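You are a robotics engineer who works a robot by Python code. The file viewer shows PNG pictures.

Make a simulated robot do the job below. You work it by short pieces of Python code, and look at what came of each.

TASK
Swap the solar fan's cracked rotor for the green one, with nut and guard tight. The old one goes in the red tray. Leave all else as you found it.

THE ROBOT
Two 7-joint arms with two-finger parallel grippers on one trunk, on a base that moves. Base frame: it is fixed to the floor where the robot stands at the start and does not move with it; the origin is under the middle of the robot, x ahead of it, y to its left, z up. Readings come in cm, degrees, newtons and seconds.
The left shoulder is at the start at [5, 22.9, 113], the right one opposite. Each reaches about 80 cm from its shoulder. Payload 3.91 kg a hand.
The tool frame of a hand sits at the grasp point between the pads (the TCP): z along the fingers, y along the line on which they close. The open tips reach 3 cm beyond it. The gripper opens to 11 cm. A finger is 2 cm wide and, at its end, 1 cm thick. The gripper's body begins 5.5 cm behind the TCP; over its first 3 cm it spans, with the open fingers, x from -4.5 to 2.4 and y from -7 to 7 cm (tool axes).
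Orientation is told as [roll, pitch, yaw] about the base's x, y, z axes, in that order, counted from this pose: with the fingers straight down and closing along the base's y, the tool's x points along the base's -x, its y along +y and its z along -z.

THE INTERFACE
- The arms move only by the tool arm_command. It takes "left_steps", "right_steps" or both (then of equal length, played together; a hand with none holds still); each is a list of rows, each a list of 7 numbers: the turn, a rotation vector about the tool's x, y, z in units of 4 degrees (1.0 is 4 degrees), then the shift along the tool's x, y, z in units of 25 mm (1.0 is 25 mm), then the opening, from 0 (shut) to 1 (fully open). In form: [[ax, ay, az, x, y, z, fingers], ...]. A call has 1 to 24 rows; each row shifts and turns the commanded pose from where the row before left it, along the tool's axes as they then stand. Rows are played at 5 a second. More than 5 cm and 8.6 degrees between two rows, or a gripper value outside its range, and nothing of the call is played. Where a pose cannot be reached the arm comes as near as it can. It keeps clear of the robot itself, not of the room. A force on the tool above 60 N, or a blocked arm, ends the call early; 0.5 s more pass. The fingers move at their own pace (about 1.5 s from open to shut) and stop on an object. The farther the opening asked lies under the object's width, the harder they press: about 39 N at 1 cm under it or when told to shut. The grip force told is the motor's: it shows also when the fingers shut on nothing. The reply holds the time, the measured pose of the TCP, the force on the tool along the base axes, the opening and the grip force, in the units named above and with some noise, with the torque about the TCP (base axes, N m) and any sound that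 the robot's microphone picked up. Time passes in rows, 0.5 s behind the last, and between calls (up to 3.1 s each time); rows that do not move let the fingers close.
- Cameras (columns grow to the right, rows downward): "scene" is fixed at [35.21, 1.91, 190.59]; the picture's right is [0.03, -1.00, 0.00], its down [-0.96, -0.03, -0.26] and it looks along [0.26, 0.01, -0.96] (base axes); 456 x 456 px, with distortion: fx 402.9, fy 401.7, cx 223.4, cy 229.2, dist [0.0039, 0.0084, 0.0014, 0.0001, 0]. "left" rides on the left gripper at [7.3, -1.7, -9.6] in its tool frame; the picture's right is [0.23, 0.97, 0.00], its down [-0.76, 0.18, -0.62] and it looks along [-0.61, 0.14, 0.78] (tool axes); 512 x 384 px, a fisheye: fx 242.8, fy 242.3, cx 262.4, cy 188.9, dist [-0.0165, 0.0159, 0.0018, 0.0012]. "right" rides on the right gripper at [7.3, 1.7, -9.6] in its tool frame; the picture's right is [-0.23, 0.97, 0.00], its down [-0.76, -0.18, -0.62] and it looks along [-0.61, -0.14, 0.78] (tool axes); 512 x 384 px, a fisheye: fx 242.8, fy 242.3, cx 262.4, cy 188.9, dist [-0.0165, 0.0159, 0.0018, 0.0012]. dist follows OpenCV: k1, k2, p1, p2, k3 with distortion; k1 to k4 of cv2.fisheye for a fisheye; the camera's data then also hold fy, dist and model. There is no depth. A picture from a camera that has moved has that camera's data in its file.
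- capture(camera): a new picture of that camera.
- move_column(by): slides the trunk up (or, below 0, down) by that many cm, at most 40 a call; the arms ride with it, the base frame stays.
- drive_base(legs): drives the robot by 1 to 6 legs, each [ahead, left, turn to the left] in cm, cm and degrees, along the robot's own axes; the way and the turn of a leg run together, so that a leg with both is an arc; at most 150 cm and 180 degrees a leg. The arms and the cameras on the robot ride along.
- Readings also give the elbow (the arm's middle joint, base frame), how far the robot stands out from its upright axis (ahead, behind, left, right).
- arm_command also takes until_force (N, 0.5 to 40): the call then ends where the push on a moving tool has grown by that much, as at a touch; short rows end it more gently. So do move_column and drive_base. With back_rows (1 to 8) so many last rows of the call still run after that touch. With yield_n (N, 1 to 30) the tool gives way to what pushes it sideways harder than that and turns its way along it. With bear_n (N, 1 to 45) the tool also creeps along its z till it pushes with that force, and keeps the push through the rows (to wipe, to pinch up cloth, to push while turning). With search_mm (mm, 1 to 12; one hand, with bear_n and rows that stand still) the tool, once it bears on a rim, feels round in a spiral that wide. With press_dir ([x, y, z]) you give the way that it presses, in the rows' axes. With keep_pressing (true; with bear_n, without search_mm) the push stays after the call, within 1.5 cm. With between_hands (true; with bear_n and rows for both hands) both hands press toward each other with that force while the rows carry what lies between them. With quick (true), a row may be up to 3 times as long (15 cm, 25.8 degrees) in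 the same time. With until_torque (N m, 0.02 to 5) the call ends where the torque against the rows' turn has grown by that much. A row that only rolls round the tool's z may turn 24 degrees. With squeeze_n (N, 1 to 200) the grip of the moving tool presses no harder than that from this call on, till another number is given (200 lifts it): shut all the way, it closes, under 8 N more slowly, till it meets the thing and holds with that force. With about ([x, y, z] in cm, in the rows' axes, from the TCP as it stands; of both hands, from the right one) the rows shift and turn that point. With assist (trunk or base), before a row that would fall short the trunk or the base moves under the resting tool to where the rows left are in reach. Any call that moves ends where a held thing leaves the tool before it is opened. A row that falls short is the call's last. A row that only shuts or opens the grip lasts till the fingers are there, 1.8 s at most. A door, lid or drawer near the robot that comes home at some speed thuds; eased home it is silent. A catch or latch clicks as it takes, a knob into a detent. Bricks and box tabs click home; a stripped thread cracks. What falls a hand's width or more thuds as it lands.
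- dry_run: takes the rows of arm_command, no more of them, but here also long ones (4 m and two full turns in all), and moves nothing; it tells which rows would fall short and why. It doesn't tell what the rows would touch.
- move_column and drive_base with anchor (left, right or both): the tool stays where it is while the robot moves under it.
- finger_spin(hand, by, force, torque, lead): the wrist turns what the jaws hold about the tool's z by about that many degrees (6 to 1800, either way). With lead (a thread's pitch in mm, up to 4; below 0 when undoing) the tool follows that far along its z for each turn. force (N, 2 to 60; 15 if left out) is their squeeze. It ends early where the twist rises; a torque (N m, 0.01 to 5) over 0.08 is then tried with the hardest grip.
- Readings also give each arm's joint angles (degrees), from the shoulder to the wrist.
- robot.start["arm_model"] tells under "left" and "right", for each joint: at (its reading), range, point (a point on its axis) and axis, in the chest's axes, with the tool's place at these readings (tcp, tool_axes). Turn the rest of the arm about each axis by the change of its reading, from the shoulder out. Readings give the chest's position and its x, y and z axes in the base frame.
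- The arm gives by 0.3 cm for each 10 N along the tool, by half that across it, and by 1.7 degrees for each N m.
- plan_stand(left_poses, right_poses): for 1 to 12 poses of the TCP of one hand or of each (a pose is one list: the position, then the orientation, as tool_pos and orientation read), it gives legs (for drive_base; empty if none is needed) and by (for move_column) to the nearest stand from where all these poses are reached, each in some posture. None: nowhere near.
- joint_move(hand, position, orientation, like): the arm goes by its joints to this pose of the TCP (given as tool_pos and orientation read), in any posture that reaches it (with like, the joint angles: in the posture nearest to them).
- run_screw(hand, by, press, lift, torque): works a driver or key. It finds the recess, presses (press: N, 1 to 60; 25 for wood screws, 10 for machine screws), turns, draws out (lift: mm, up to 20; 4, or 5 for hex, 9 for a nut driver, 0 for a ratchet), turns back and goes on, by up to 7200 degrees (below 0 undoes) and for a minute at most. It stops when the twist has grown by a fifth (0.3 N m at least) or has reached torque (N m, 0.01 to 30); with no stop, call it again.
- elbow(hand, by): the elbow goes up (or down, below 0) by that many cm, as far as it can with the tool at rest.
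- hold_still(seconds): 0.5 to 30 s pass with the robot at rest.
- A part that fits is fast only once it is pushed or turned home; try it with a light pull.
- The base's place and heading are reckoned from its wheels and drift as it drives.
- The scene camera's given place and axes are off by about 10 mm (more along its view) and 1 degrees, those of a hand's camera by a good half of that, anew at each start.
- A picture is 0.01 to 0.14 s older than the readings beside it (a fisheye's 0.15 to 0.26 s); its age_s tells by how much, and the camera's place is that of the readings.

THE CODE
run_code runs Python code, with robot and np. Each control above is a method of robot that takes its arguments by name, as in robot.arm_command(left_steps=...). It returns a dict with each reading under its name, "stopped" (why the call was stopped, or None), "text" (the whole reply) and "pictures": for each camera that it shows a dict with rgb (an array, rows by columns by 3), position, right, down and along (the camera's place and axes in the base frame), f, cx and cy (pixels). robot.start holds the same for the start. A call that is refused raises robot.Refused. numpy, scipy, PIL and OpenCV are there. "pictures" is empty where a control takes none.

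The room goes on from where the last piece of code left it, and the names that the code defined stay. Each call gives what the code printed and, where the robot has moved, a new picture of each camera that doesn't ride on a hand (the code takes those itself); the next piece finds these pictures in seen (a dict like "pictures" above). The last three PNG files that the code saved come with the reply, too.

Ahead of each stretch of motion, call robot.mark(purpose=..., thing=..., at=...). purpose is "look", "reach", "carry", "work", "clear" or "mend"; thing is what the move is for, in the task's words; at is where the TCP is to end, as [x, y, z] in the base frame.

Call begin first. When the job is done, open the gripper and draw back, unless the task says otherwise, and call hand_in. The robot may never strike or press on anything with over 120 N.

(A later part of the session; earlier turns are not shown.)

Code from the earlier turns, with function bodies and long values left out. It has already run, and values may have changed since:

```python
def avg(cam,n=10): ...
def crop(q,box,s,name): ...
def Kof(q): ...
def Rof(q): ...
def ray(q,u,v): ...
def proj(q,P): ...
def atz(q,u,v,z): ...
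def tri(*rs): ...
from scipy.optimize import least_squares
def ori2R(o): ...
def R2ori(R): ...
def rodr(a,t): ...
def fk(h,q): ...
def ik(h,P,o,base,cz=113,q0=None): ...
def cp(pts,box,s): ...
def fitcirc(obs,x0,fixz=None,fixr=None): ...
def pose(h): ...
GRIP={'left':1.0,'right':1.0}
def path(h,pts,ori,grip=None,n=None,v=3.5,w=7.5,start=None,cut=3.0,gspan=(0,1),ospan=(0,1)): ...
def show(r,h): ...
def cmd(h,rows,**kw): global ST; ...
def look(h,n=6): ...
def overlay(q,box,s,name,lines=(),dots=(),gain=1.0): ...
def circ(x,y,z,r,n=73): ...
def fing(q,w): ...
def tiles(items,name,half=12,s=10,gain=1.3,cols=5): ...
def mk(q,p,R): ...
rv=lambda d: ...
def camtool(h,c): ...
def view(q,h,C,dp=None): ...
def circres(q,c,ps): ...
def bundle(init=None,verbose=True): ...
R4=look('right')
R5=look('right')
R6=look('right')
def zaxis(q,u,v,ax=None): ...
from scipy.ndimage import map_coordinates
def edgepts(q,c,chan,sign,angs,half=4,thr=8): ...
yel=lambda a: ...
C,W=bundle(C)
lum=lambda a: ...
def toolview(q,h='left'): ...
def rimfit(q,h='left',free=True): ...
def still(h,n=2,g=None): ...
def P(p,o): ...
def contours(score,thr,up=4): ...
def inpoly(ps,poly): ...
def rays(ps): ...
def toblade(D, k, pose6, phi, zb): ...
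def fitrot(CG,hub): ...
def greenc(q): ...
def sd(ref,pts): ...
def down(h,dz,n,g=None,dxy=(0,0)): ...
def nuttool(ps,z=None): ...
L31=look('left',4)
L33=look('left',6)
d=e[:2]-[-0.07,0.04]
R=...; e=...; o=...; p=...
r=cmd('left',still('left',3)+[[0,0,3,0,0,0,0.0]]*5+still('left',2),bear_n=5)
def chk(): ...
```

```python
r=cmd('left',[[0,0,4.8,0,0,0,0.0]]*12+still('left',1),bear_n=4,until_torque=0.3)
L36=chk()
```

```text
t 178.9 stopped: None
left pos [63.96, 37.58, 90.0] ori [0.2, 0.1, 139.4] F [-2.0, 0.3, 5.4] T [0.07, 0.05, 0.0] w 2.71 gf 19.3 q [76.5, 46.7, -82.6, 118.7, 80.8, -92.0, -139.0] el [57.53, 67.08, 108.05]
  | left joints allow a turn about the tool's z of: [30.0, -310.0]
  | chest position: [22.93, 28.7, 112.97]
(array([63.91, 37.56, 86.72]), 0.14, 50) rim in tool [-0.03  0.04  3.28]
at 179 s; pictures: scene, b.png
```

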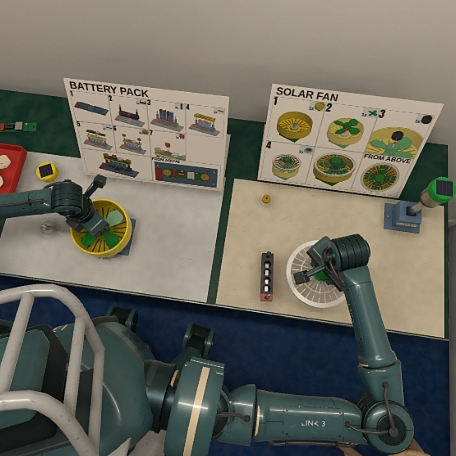

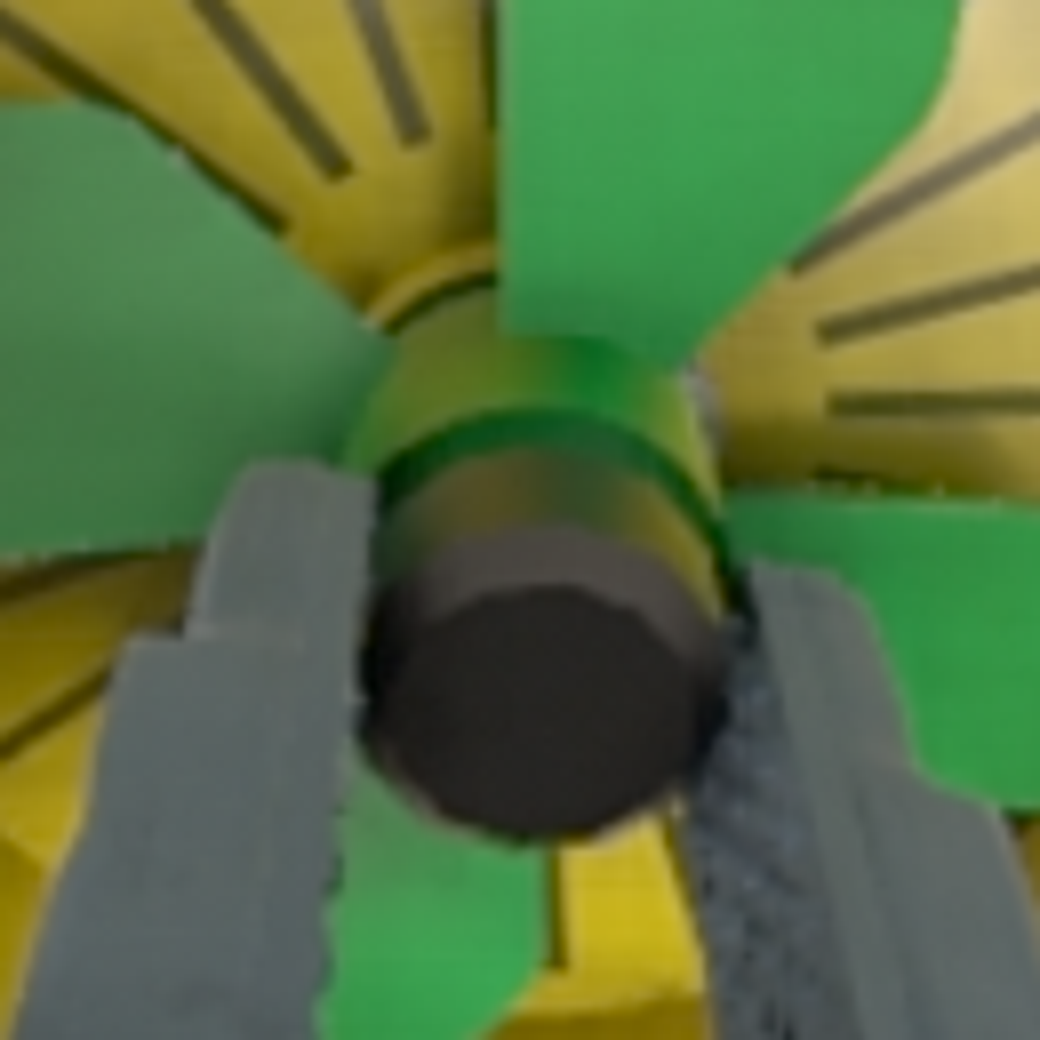

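```python
r=cmd('left',down('left',-0.16,1,dxy=(0.05,0.0)))
r=robot.finger_spin(hand='left',by=1440,force=18,lead=1.25,torque=0.35);ST=r;show(r,'left');GRIP['left']=r['left_grip_width']/11
L37=chk();crop(L37,(0,0,512,384),2,'c.png')
```

```text
t 179.5 stopped: None
left pos [63.98, 37.58, 89.9] ori [0.2, 0.0, 139.5] F [-2.2, 0.1, -0.4] T [-0.01, 0.03, -0.02] w 2.71 gf 18.9 q [76.5, 46.7, -82.5, 118.5, 80.9, -92.0, -139.0] el [57.53, 67.08, 108.05]
  | left joints allow a turn about the tool's z of: [30.0, -310.0]
  | chest position: [22.96, 28.68, 112.96]
t 237.9 stopped: the twist at the wrist rose to the torque asked for
left pos [64.1, 37.53, 89.67] ori [-0.2, -0.8, -63.7] F [0.0, 0.1, 0.8] T [-0.02, -0.02, 0.0] w 4.23 gf 0.0 q [52.1, 39.6, -53.9, 118.6, 68.2, -110.0, 12.5] el [55.34, 64.8, 98.57]
  | chest position: [22.98, 28.69, 112.97]
  | fingers rolled: 1157.0
  | strokes: 10
  | stopped: the twist at the wrist rose to the torque asked for
(array([64.17, 37.38, 86.61]), 0.16, 48) rim in tool [-0.12  0.01  3.06]
at 238 s; pictures: scene, b.png, c.png
```

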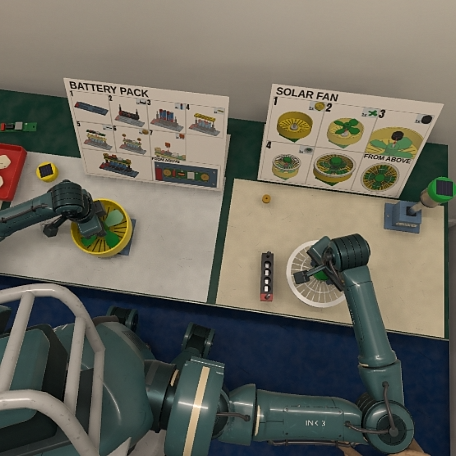

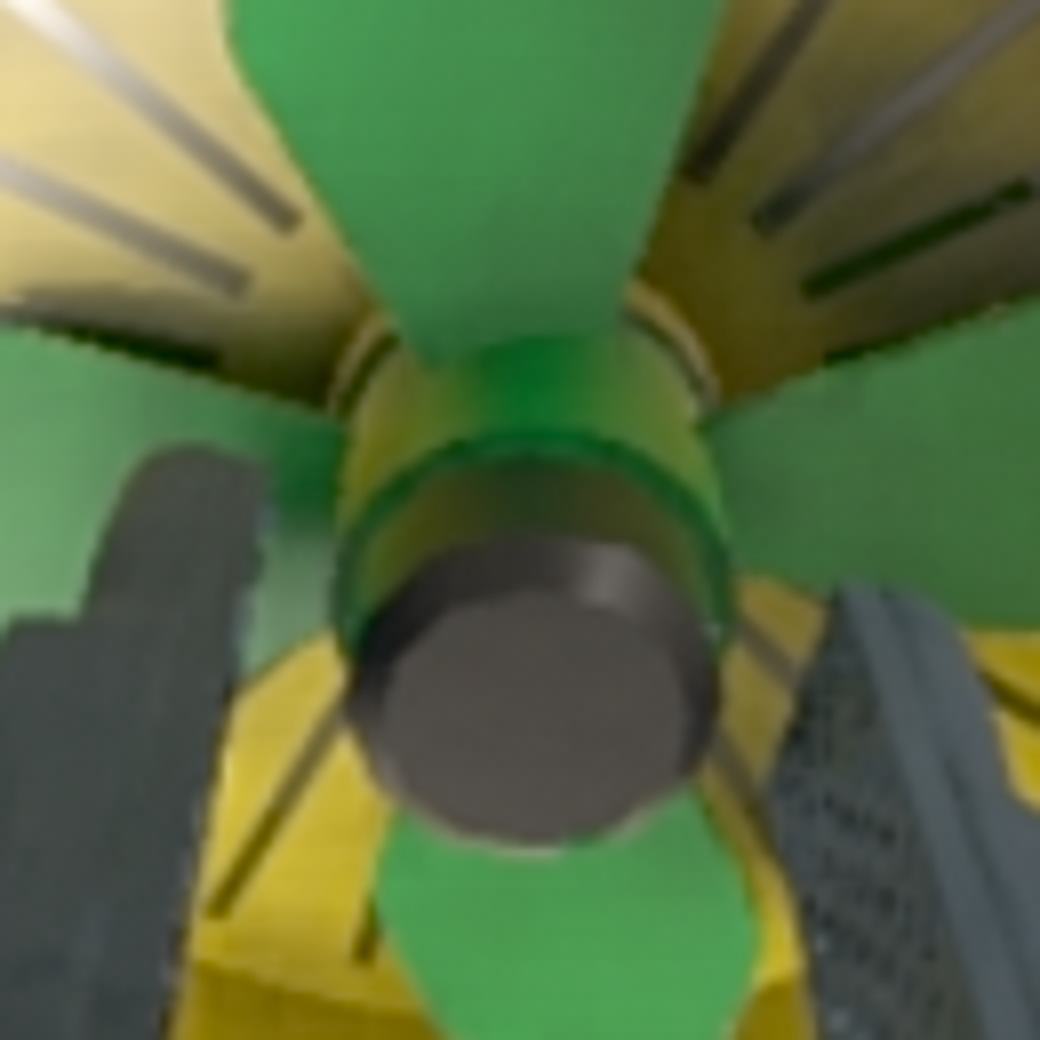

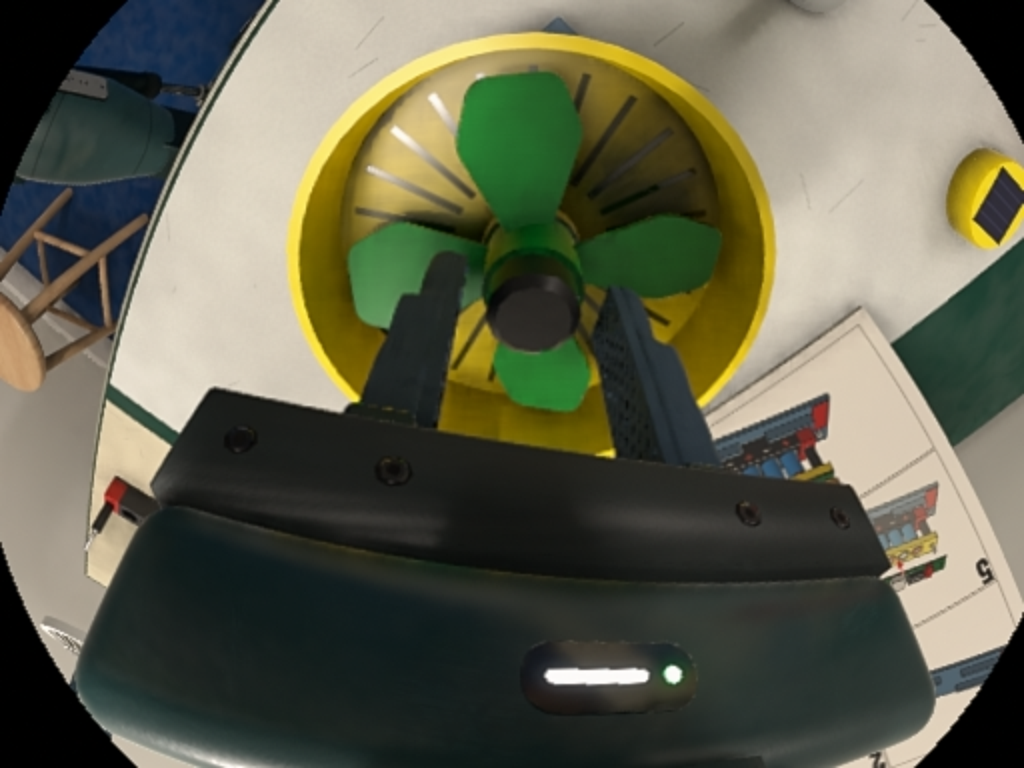

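```python
robot.mark(purpose='clear',thing='nut',at=[57,60,96])
p=pose('left')[0]
rows=path('left',[[p[0],p[1],95.5],[57,60,96]],[0,0,-18],n=11,cut=3.5,ospan=(0.15,1))
d=robot.dry_run(left_steps=rows);print(d['text'])
assert 'every row' in d['text']
r=cmd('left',rows)
AX=np.array([64.15,37.45])
robot.mark(purpose='carry',thing='guard',at=[AX[0],AX[1],92.3])
rr=path('right',[[AX[0],AX[1],98.5],[AX[0],AX[1],94.6]],[0,0,40],n=19,cut=4,ospan=(0,0.92))+still('right',3)
d=robot.dry_run(right_steps=rr);print(d['text'])
assert 'every row' in d['text']
r=cmd('right',rr)
R8=look('right',8);L38=look('left',8)
w=view(R8,'right',C);overlay(w,(130,0,410,250),4.5,'a.png',[circ(*AX,*C['crim'])]);crop(L38,(0,60,256,300),4.5,'b.png')
```

```text
every row is in reach
t 240.6 stopped: None
left pos [56.99, 59.82, 96.07] ori [-0.2, -0.4, -18.3] F [-0.1, 0.9, 0.1] T [0.0, 0.01, 0.0] w 4.23 gf 0.1 q [62.8, 98.7, -60.2, 135.7, 94.7, -88.8, 30.1] el [35.39, 80.75, 115.3]
  | left joints allow a turn about the tool's z of: [200.0, -140.0]
  | chest position: [22.97, 28.57, 113.07]
every row is in reach
t 245.1 stopped: None
right pos [64.11, 37.47, 94.6] ori [-0.1, 0.2, 39.8] F [0.0, 0.2, -0.3] T [-0.01, -0.04, 0.0] w 4.42 gf 37.7 q [89.8, -13.7, -89.0, 71.8, -90.4, 91.1, -144.7] el [54.57, 9.01, 112.97]
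  | right joints allow a turn about the tool's z of: [310.0, -20.0]
  | chest position: [22.95, 28.67, 113.15]
at 245 s; pictures: scene, a.png, b.png
```

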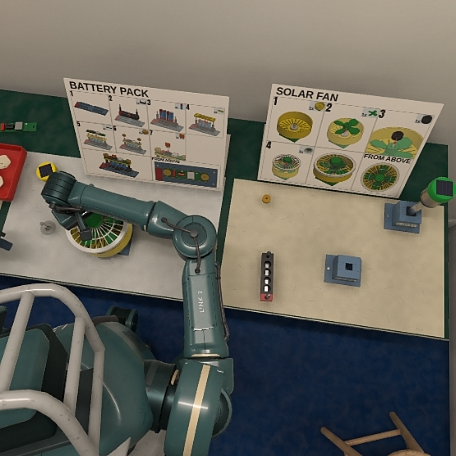

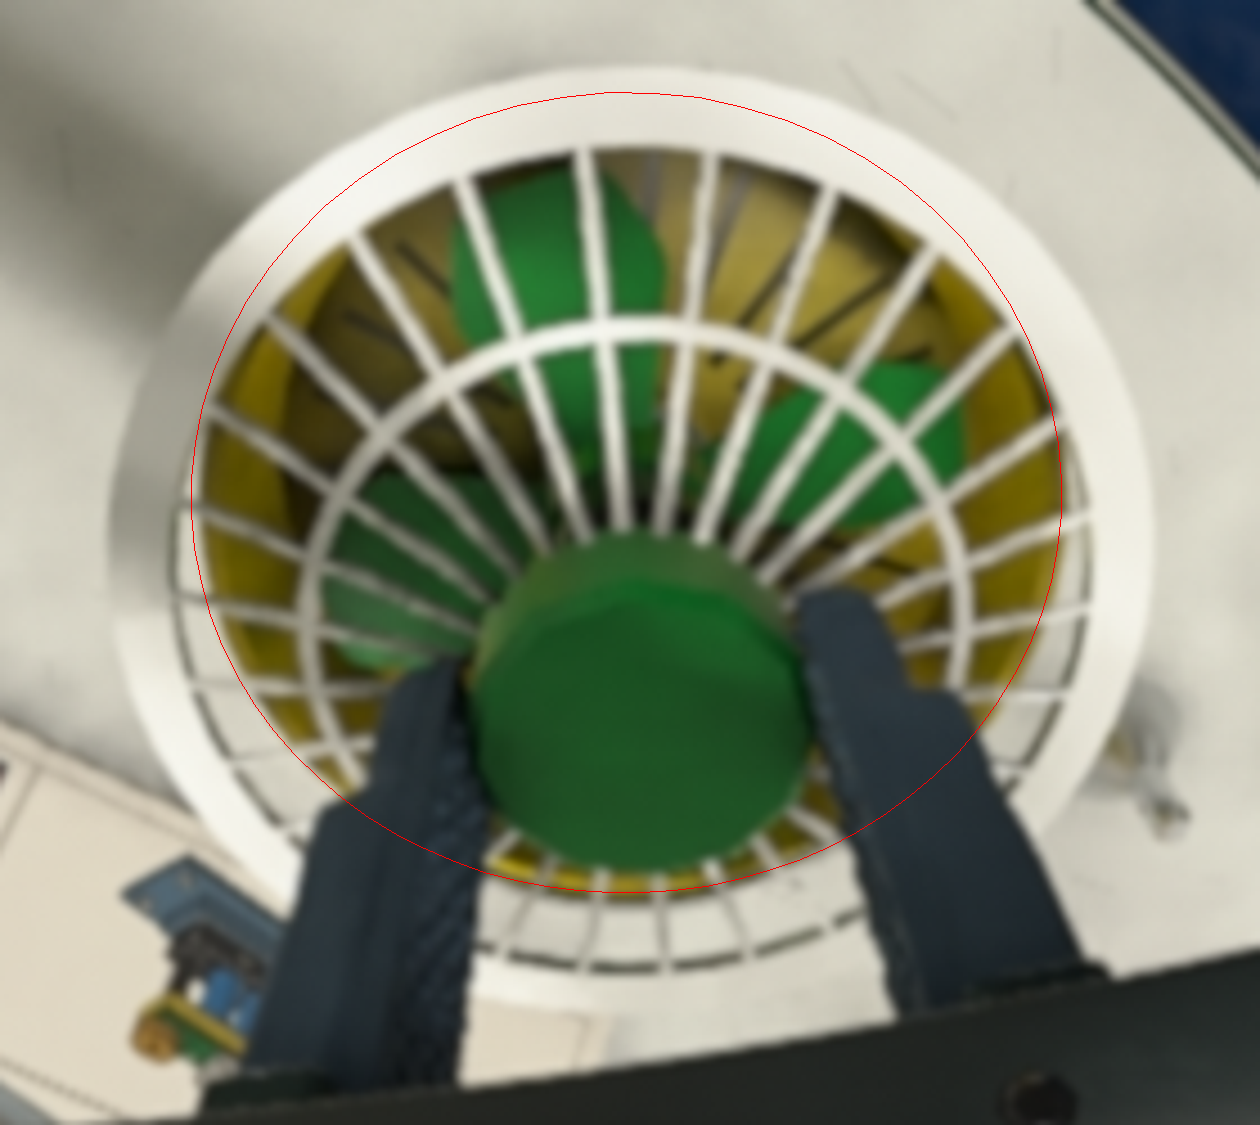

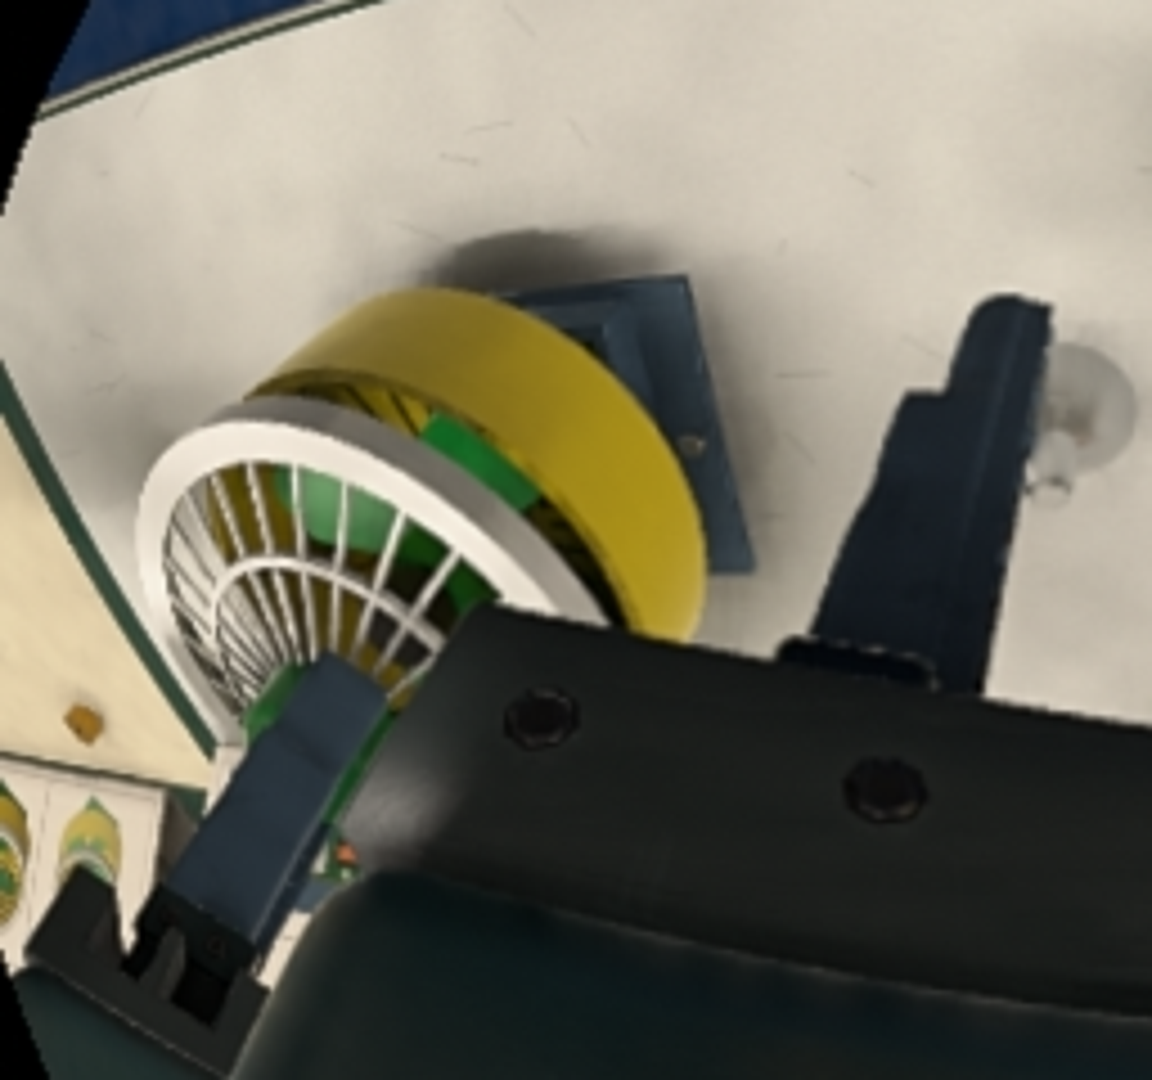

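```python
TR=toolview(R8,'right')
def ridgepts(q,c,angs,half=5):
    img=q['f32'][...,2];out=[]
    for a in np.radians(angs):
        e=np.array([np.cos(a),np.sin(a),0]);P_=np.array(c[:3])+c[3]*e
        p=proj(TR,P_)[0];t=proj(TR,P_+0.05*np.array([-e[1],e[0],0]))[0]-p;t/=np.linalg.norm(t);n=np.array([t[1],-t[0]])
        s=np.arange(-half,half+.01,.1);pr=map_coordinates(img,[p[1]+s*n[1],p[0]+s*n[0]],order=1)
        m=max(pr[0],pr[-1])
        if pr.max()>m+35:
            w=np.clip(pr-(m+pr.max())/2,0,None);out.append(tuple(p+n*np.sum(w*s)/w.sum()))
    return out
def guardtool(q):
    c=[0,0,4.0,C['cmid'][1]]
    for it in range(3):
        ps=ridgepts(q,c,np.arange(0,360,3),half=6)
        s=least_squares(lambda x:circres(TR,[*(x-10),c[3]],ps),np.array(c[:3])+10,loss='soft_l1',f_scale=.3,diff_step=1e-4);c[:3]=s.x-10
    return np.array(c[:3]),round(float(np.median(abs(s.fun))),2),len(ps)
for n,q in (('R4',R4),('R5',R5),('R6',R6),('R8',R8)): print(n,guardtool(q))
w=view(R8,'right',C);c=[*AX,86.62,C['crim'][1]]
ps=edgepts(w,c,lambda a:a[...,2],1,40+np.r_[np.arange(-85,-35,2),np.arange(-22,26,2),np.arange(45,85,2)],half=4,thr=12)
s=least_squares(lambda x:circres(w,[x[0],x[1],86.62,x[2]],ps),[*AX,7.8],loss='soft_l1',f_scale=.3,diff_step=1e-5);print('rim',s.x,np.median(abs(s.fun)),len(ps))
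p,R=R8['tool'];print('guard',p+R@guardtool(R8)[0])
```

```text
R4 (array([-0.04, -0.05,  4.24]), 0.1, 72)
R5 (array([-0.05, -0.04,  4.25]), 0.1, 79)
R6 (array([-0.23, -0.05,  4.27]), 0.09, 77)
R8 (array([-0.23, -0.04,  4.26]), 0.09, 63)
rim [64.29 37.7   7.76] 0.3842175197477565 49
guard [64.3  37.57 90.34]
at 245 s; pictures: none, as the robot has not moved
```

```python
robot.mark(purpose='carry',thing='guard',at=[64.1,37.55,92.2])
r=cmd('right',down('right',1.3,3,dxy=(-0.02,0.08))+down('right',1.2,7),until_force=5)
R9=look('right',6);L39=look('left',6)
overlay(R9,(130,0,410,250),4.5,'a.png');crop(L39,(0,90,200,270),6,'b.png');print(guardtool(R9))
```

```text
t 247.8 stopped: stopped in row 10 (right hand): the force on the tool changed by as much as was asked; the commanded pose now lies on the row's line, as far along as the tool got
right pos [64.25, 37.35, 92.38] ori [0.0, 0.0, 39.8] F [-1.9, -1.0, 0.2] T [0.13, -0.05, 0.04] w 4.42 gf 37.6 q [87.7, -13.6, -90.9, 72.0, -92.0, 88.9, -144.6] el [54.47, 8.95, 111.88]
  | right joints allow a turn about the tool's z of: [320.0, -20.0]
  | chest position: [22.91, 28.65, 113.14]
  | stopped in row 10 (right hand): the force on the tool changed by as much as was asked; the commanded pose now lies on the row's line, as far along as the tool got
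(array([-0.22, -0.04,  4.29]), 0.12, 80)
at 248 s; pictures: scene, a.png, b.png
```

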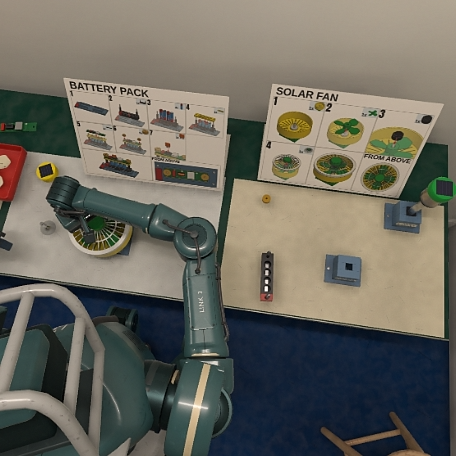

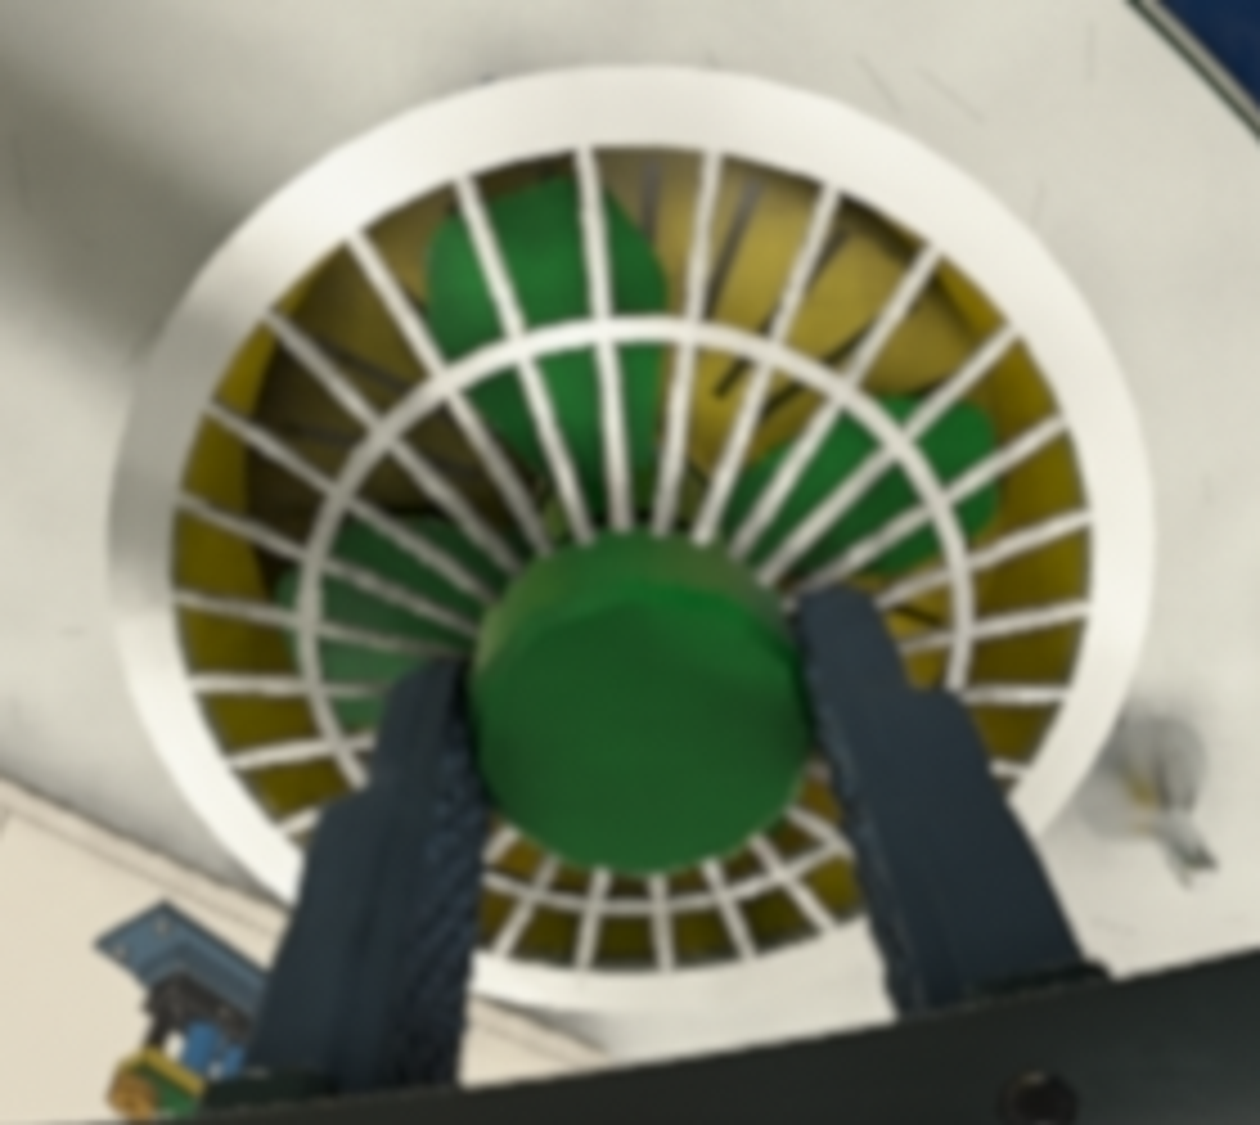

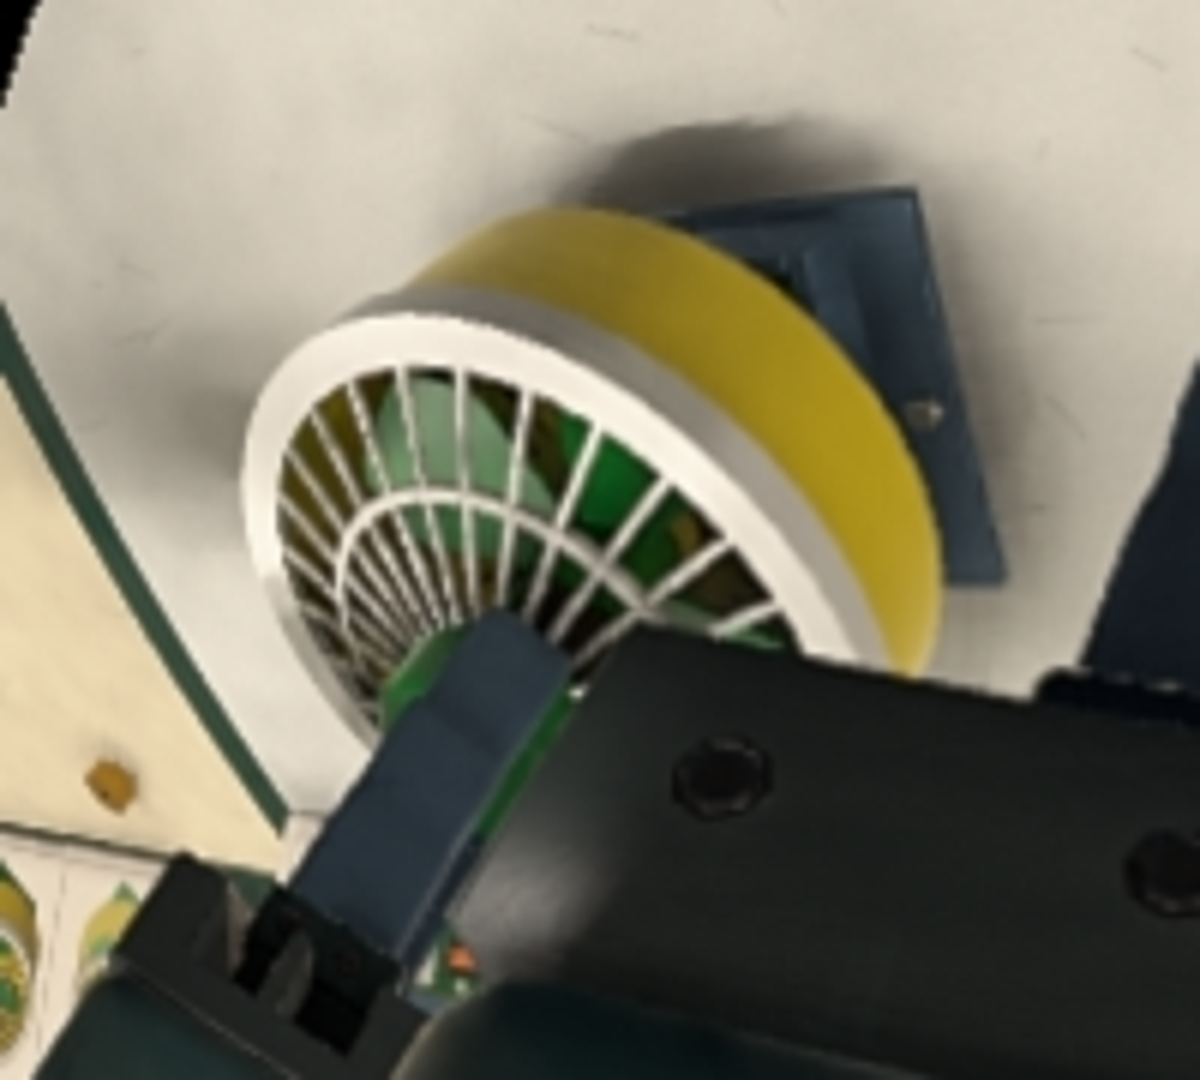

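```python
robot.mark(purpose='work',thing='guard',at=[64.3,37.5,92.0])
r=cmd('right',still('right',3)+[[0,0,2.1,0,0,0,0.0]]*20,bear_n=6,until_torque=0.4,about=[-0.2,-0.03,0],squeeze_n=18)
R10=look('right',6);L40=look('left',6)
overlay(R10,(130,0,410,250),4.5,'a.png');crop(L40,(0,90,200,270),6,'b.png');print(guardtool(R10))
```

```text
t 252.9 stopped: None
right pos [64.29, 37.52, 92.09] ori [-0.1, -0.4, -127.9] F [-8.0, -3.7, 4.7] T [-0.2, 0.21, 0.04] w 4.46 gf 20.7 q [87.0, -14.3, -90.5, 70.6, -92.6, 89.7, 22.4] el [54.76, 9.37, 111.38]
  | right joints allow a turn about the tool's z of: [150.0, -190.0]
  | chest position: [22.97, 28.45, 113.17]
(array([-0.22, -0.04,  4.29]), 0.07, 79)
at 253 s; pictures: scene, a.png, b.png
```

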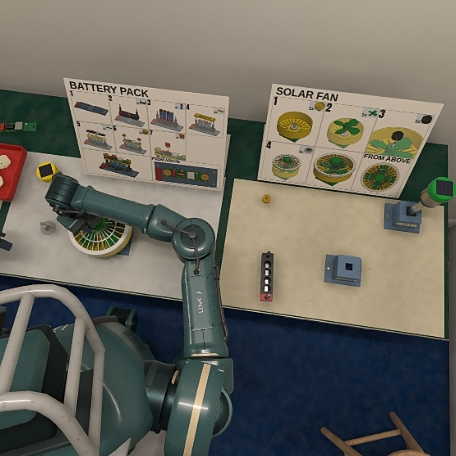

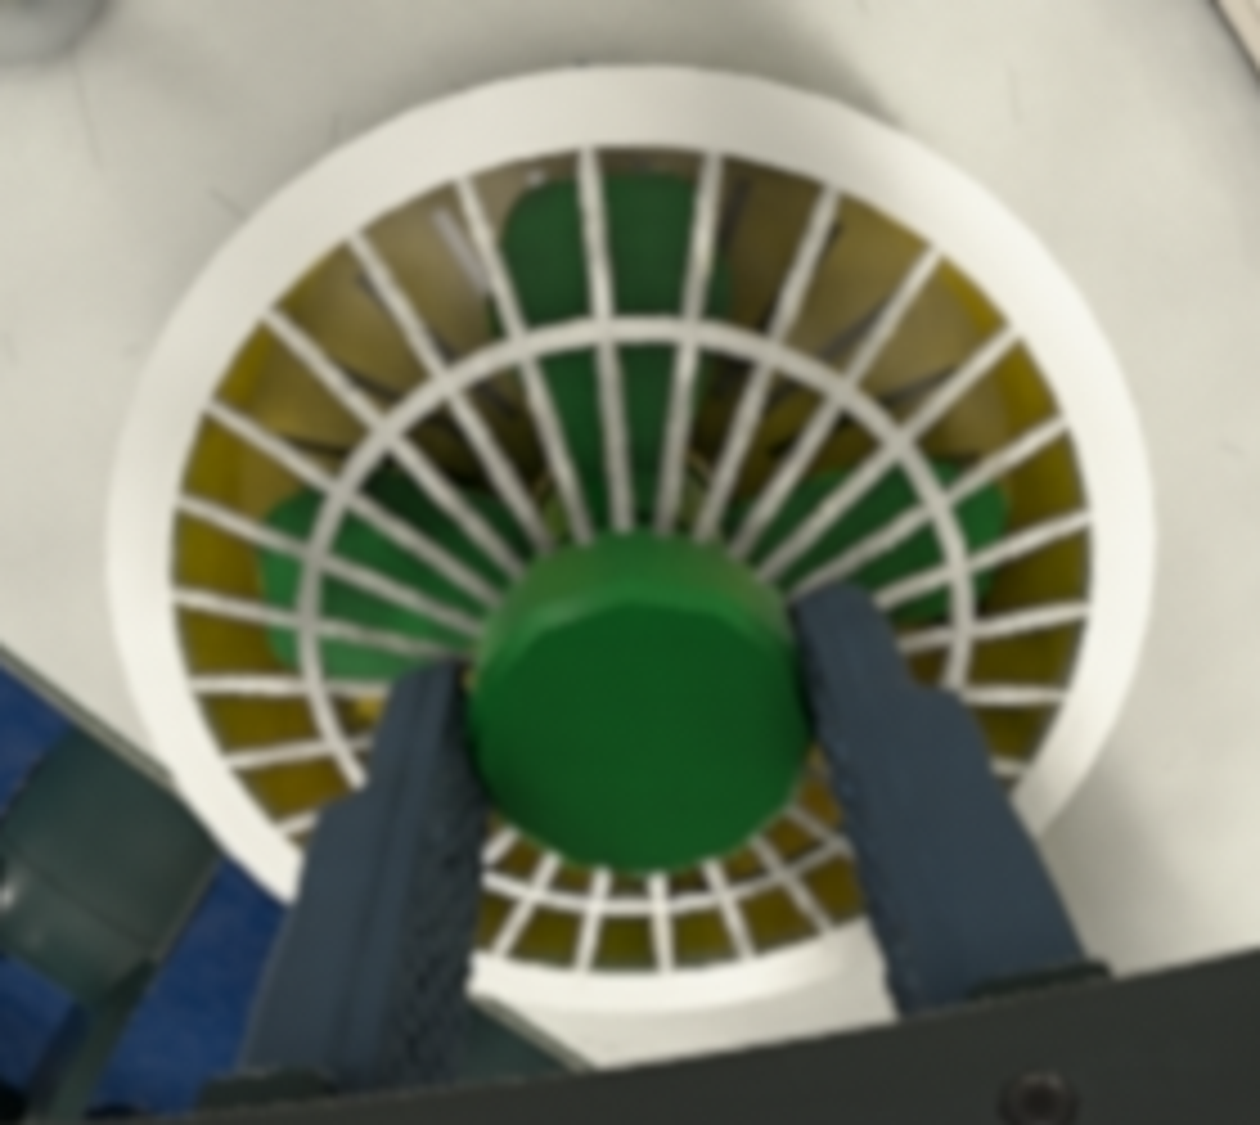

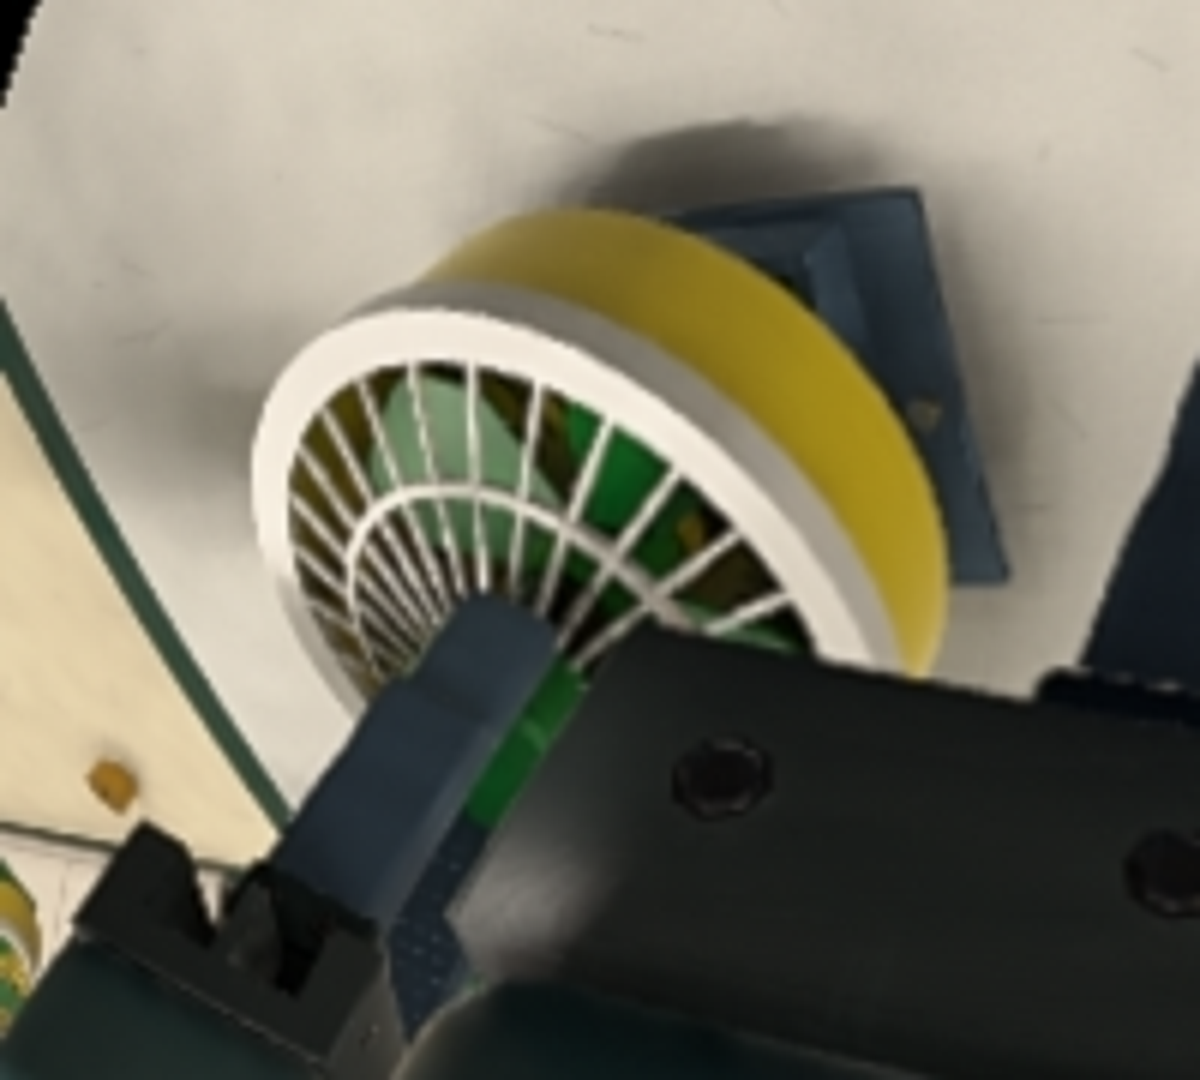

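```python
p,R=pose('right');v=R.T@np.array([-0.2,-0.09,0])/2.5
r=cmd('right',[[0,0,1.0,float(v[0]),float(v[1]),0,0.0]]+[[0,0,1.9,0,0,0,0.0]]*18,bear_n=5,until_torque=0.4,about=[-0.17,-0.03,0])
R11=look('right',6);L41=look('left',6)
overlay(R11,(130,0,410,250),4.5,'a.png');crop(L41,(0,90,200,270),6,'b.png');print(guardtool(R11))
```

```text
t 256.5 stopped: stopped in row 15 (right hand): the torque grew by the amount asked; the commanded pose is now the measured one
right pos [64.14, 37.45, 91.93] ori [0.1, -0.1, 130.2] F [-3.2, -0.7, 1.2] T [-0.02, 0.03, -0.29] w 4.42 gf 20.5 q [86.1, -13.7, -89.7, 71.8, -93.8, 90.0, 124.9] el [54.37, 8.9, 111.09]
  | right joints allow a turn about the tool's z of: [50.0, -290.0]
  | chest position: [22.84, 28.66, 113.13]
  | stopped in row 15 (right hand): the torque grew by the amount asked; the commanded pose is now the measured one
(array([-0.2 , -0.04,  4.27]), 0.12, 84)
at 256 s; pictures: scene, a.png, b.png
```

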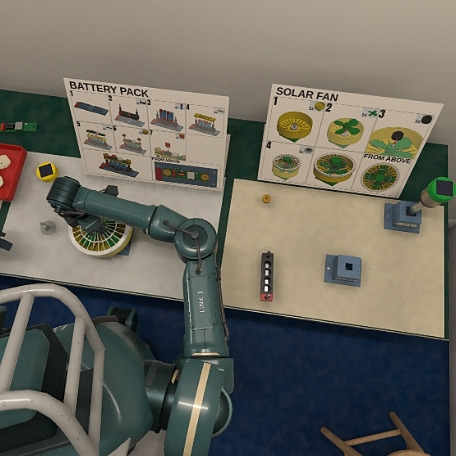

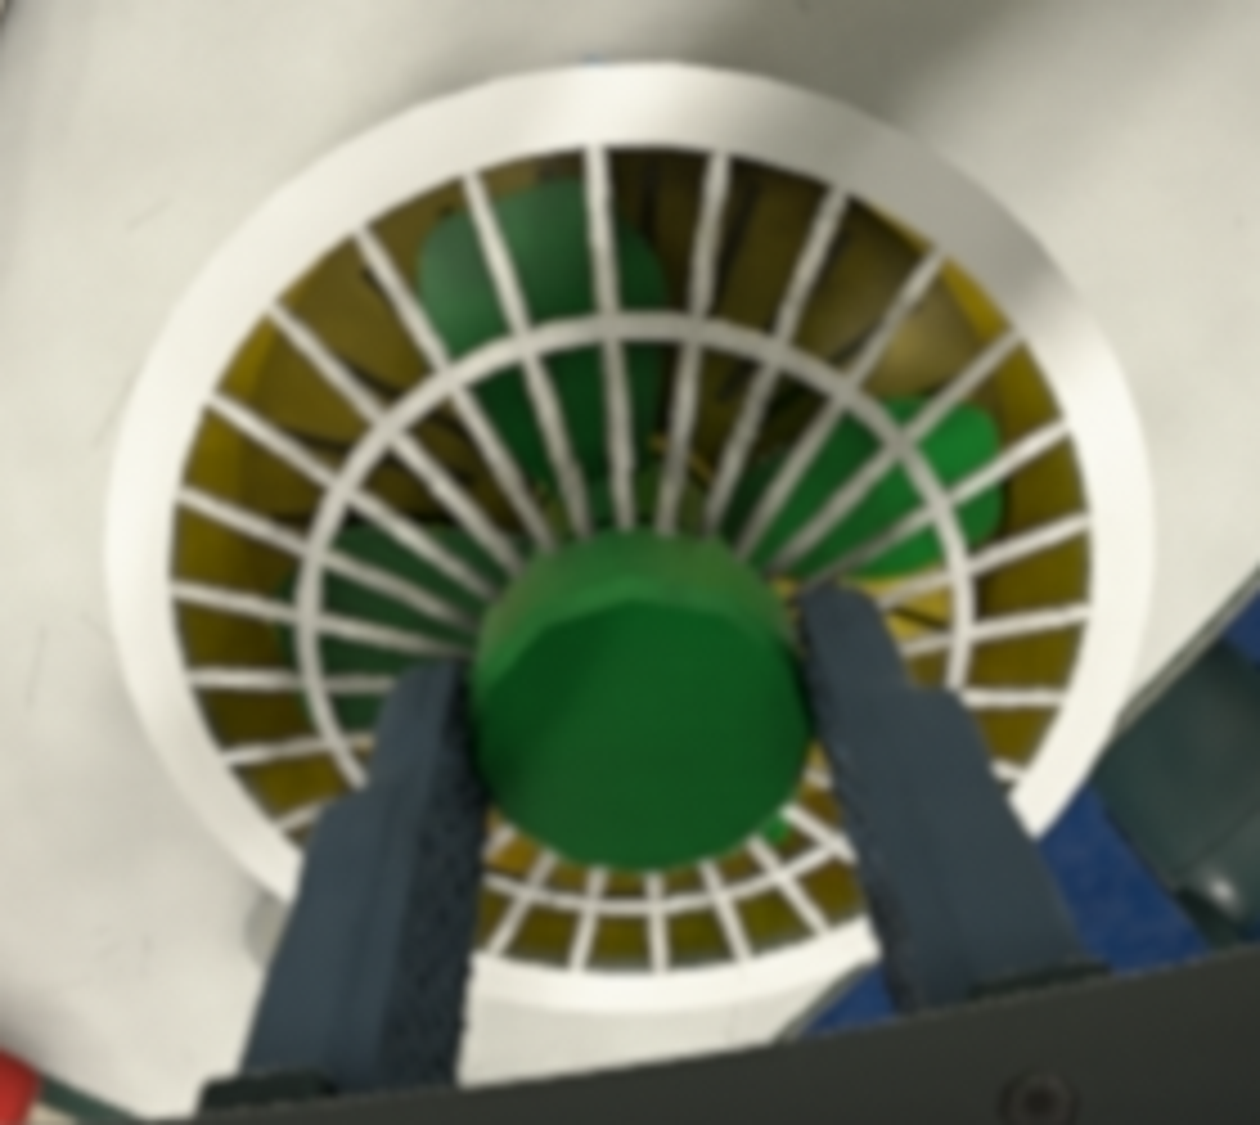

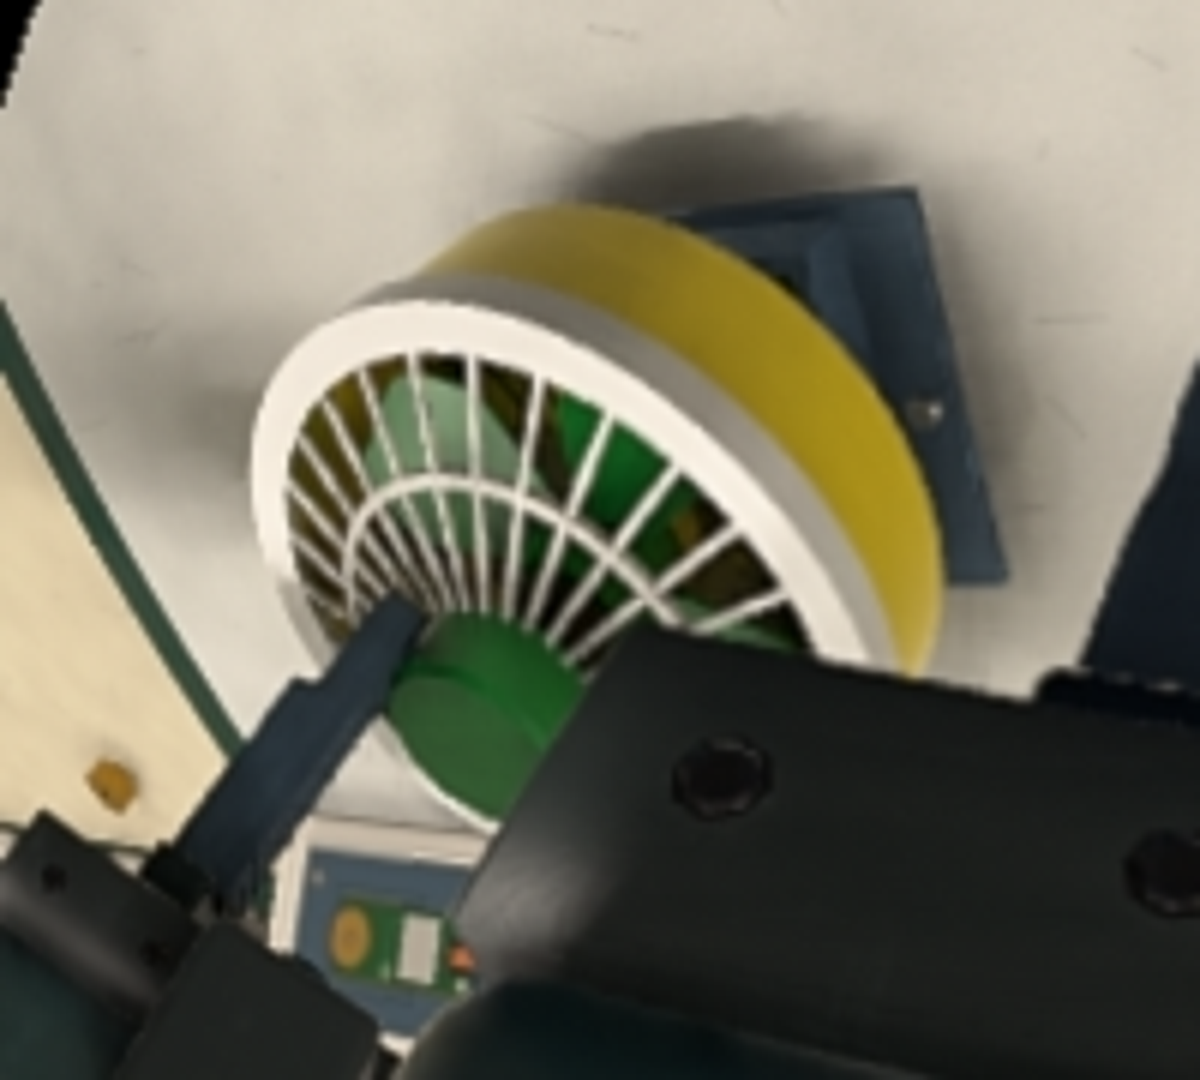

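```python
r=cmd('right',[[0,0,0.3,0,0,0,0.0]]*12,until_torque=0.85,about=[-0.17,-0.03,0],squeeze_n=28)
R12=look('right',6);L42=look('left',6)
overlay(R12,(130,0,410,250),4.5,'a.png');crop(L42,(0,90,200,270),6,'b.png');print(guardtool(R12))
```

```text
t 259.9 stopped: None
right pos [64.03, 37.29, 92.15] ori [0.1, 0.2, 117.5] F [-1.4, -3.4, -0.6] T [-0.13, 0.04, 0.59] w 4.49 gf 22.1 q [86.1, -13.7, -89.6, 71.8, -94.1, 90.3, 137.6] el [54.37, 8.9, 111.09]
  | right joints allow a turn about the tool's z of: [30.0, -310.0]
  | chest position: [22.86, 28.64, 113.14]
(array([-0.4 , -0.05,  4.26]), 0.11, 75)
at 260 s; pictures: scene, a.png, b.png
```

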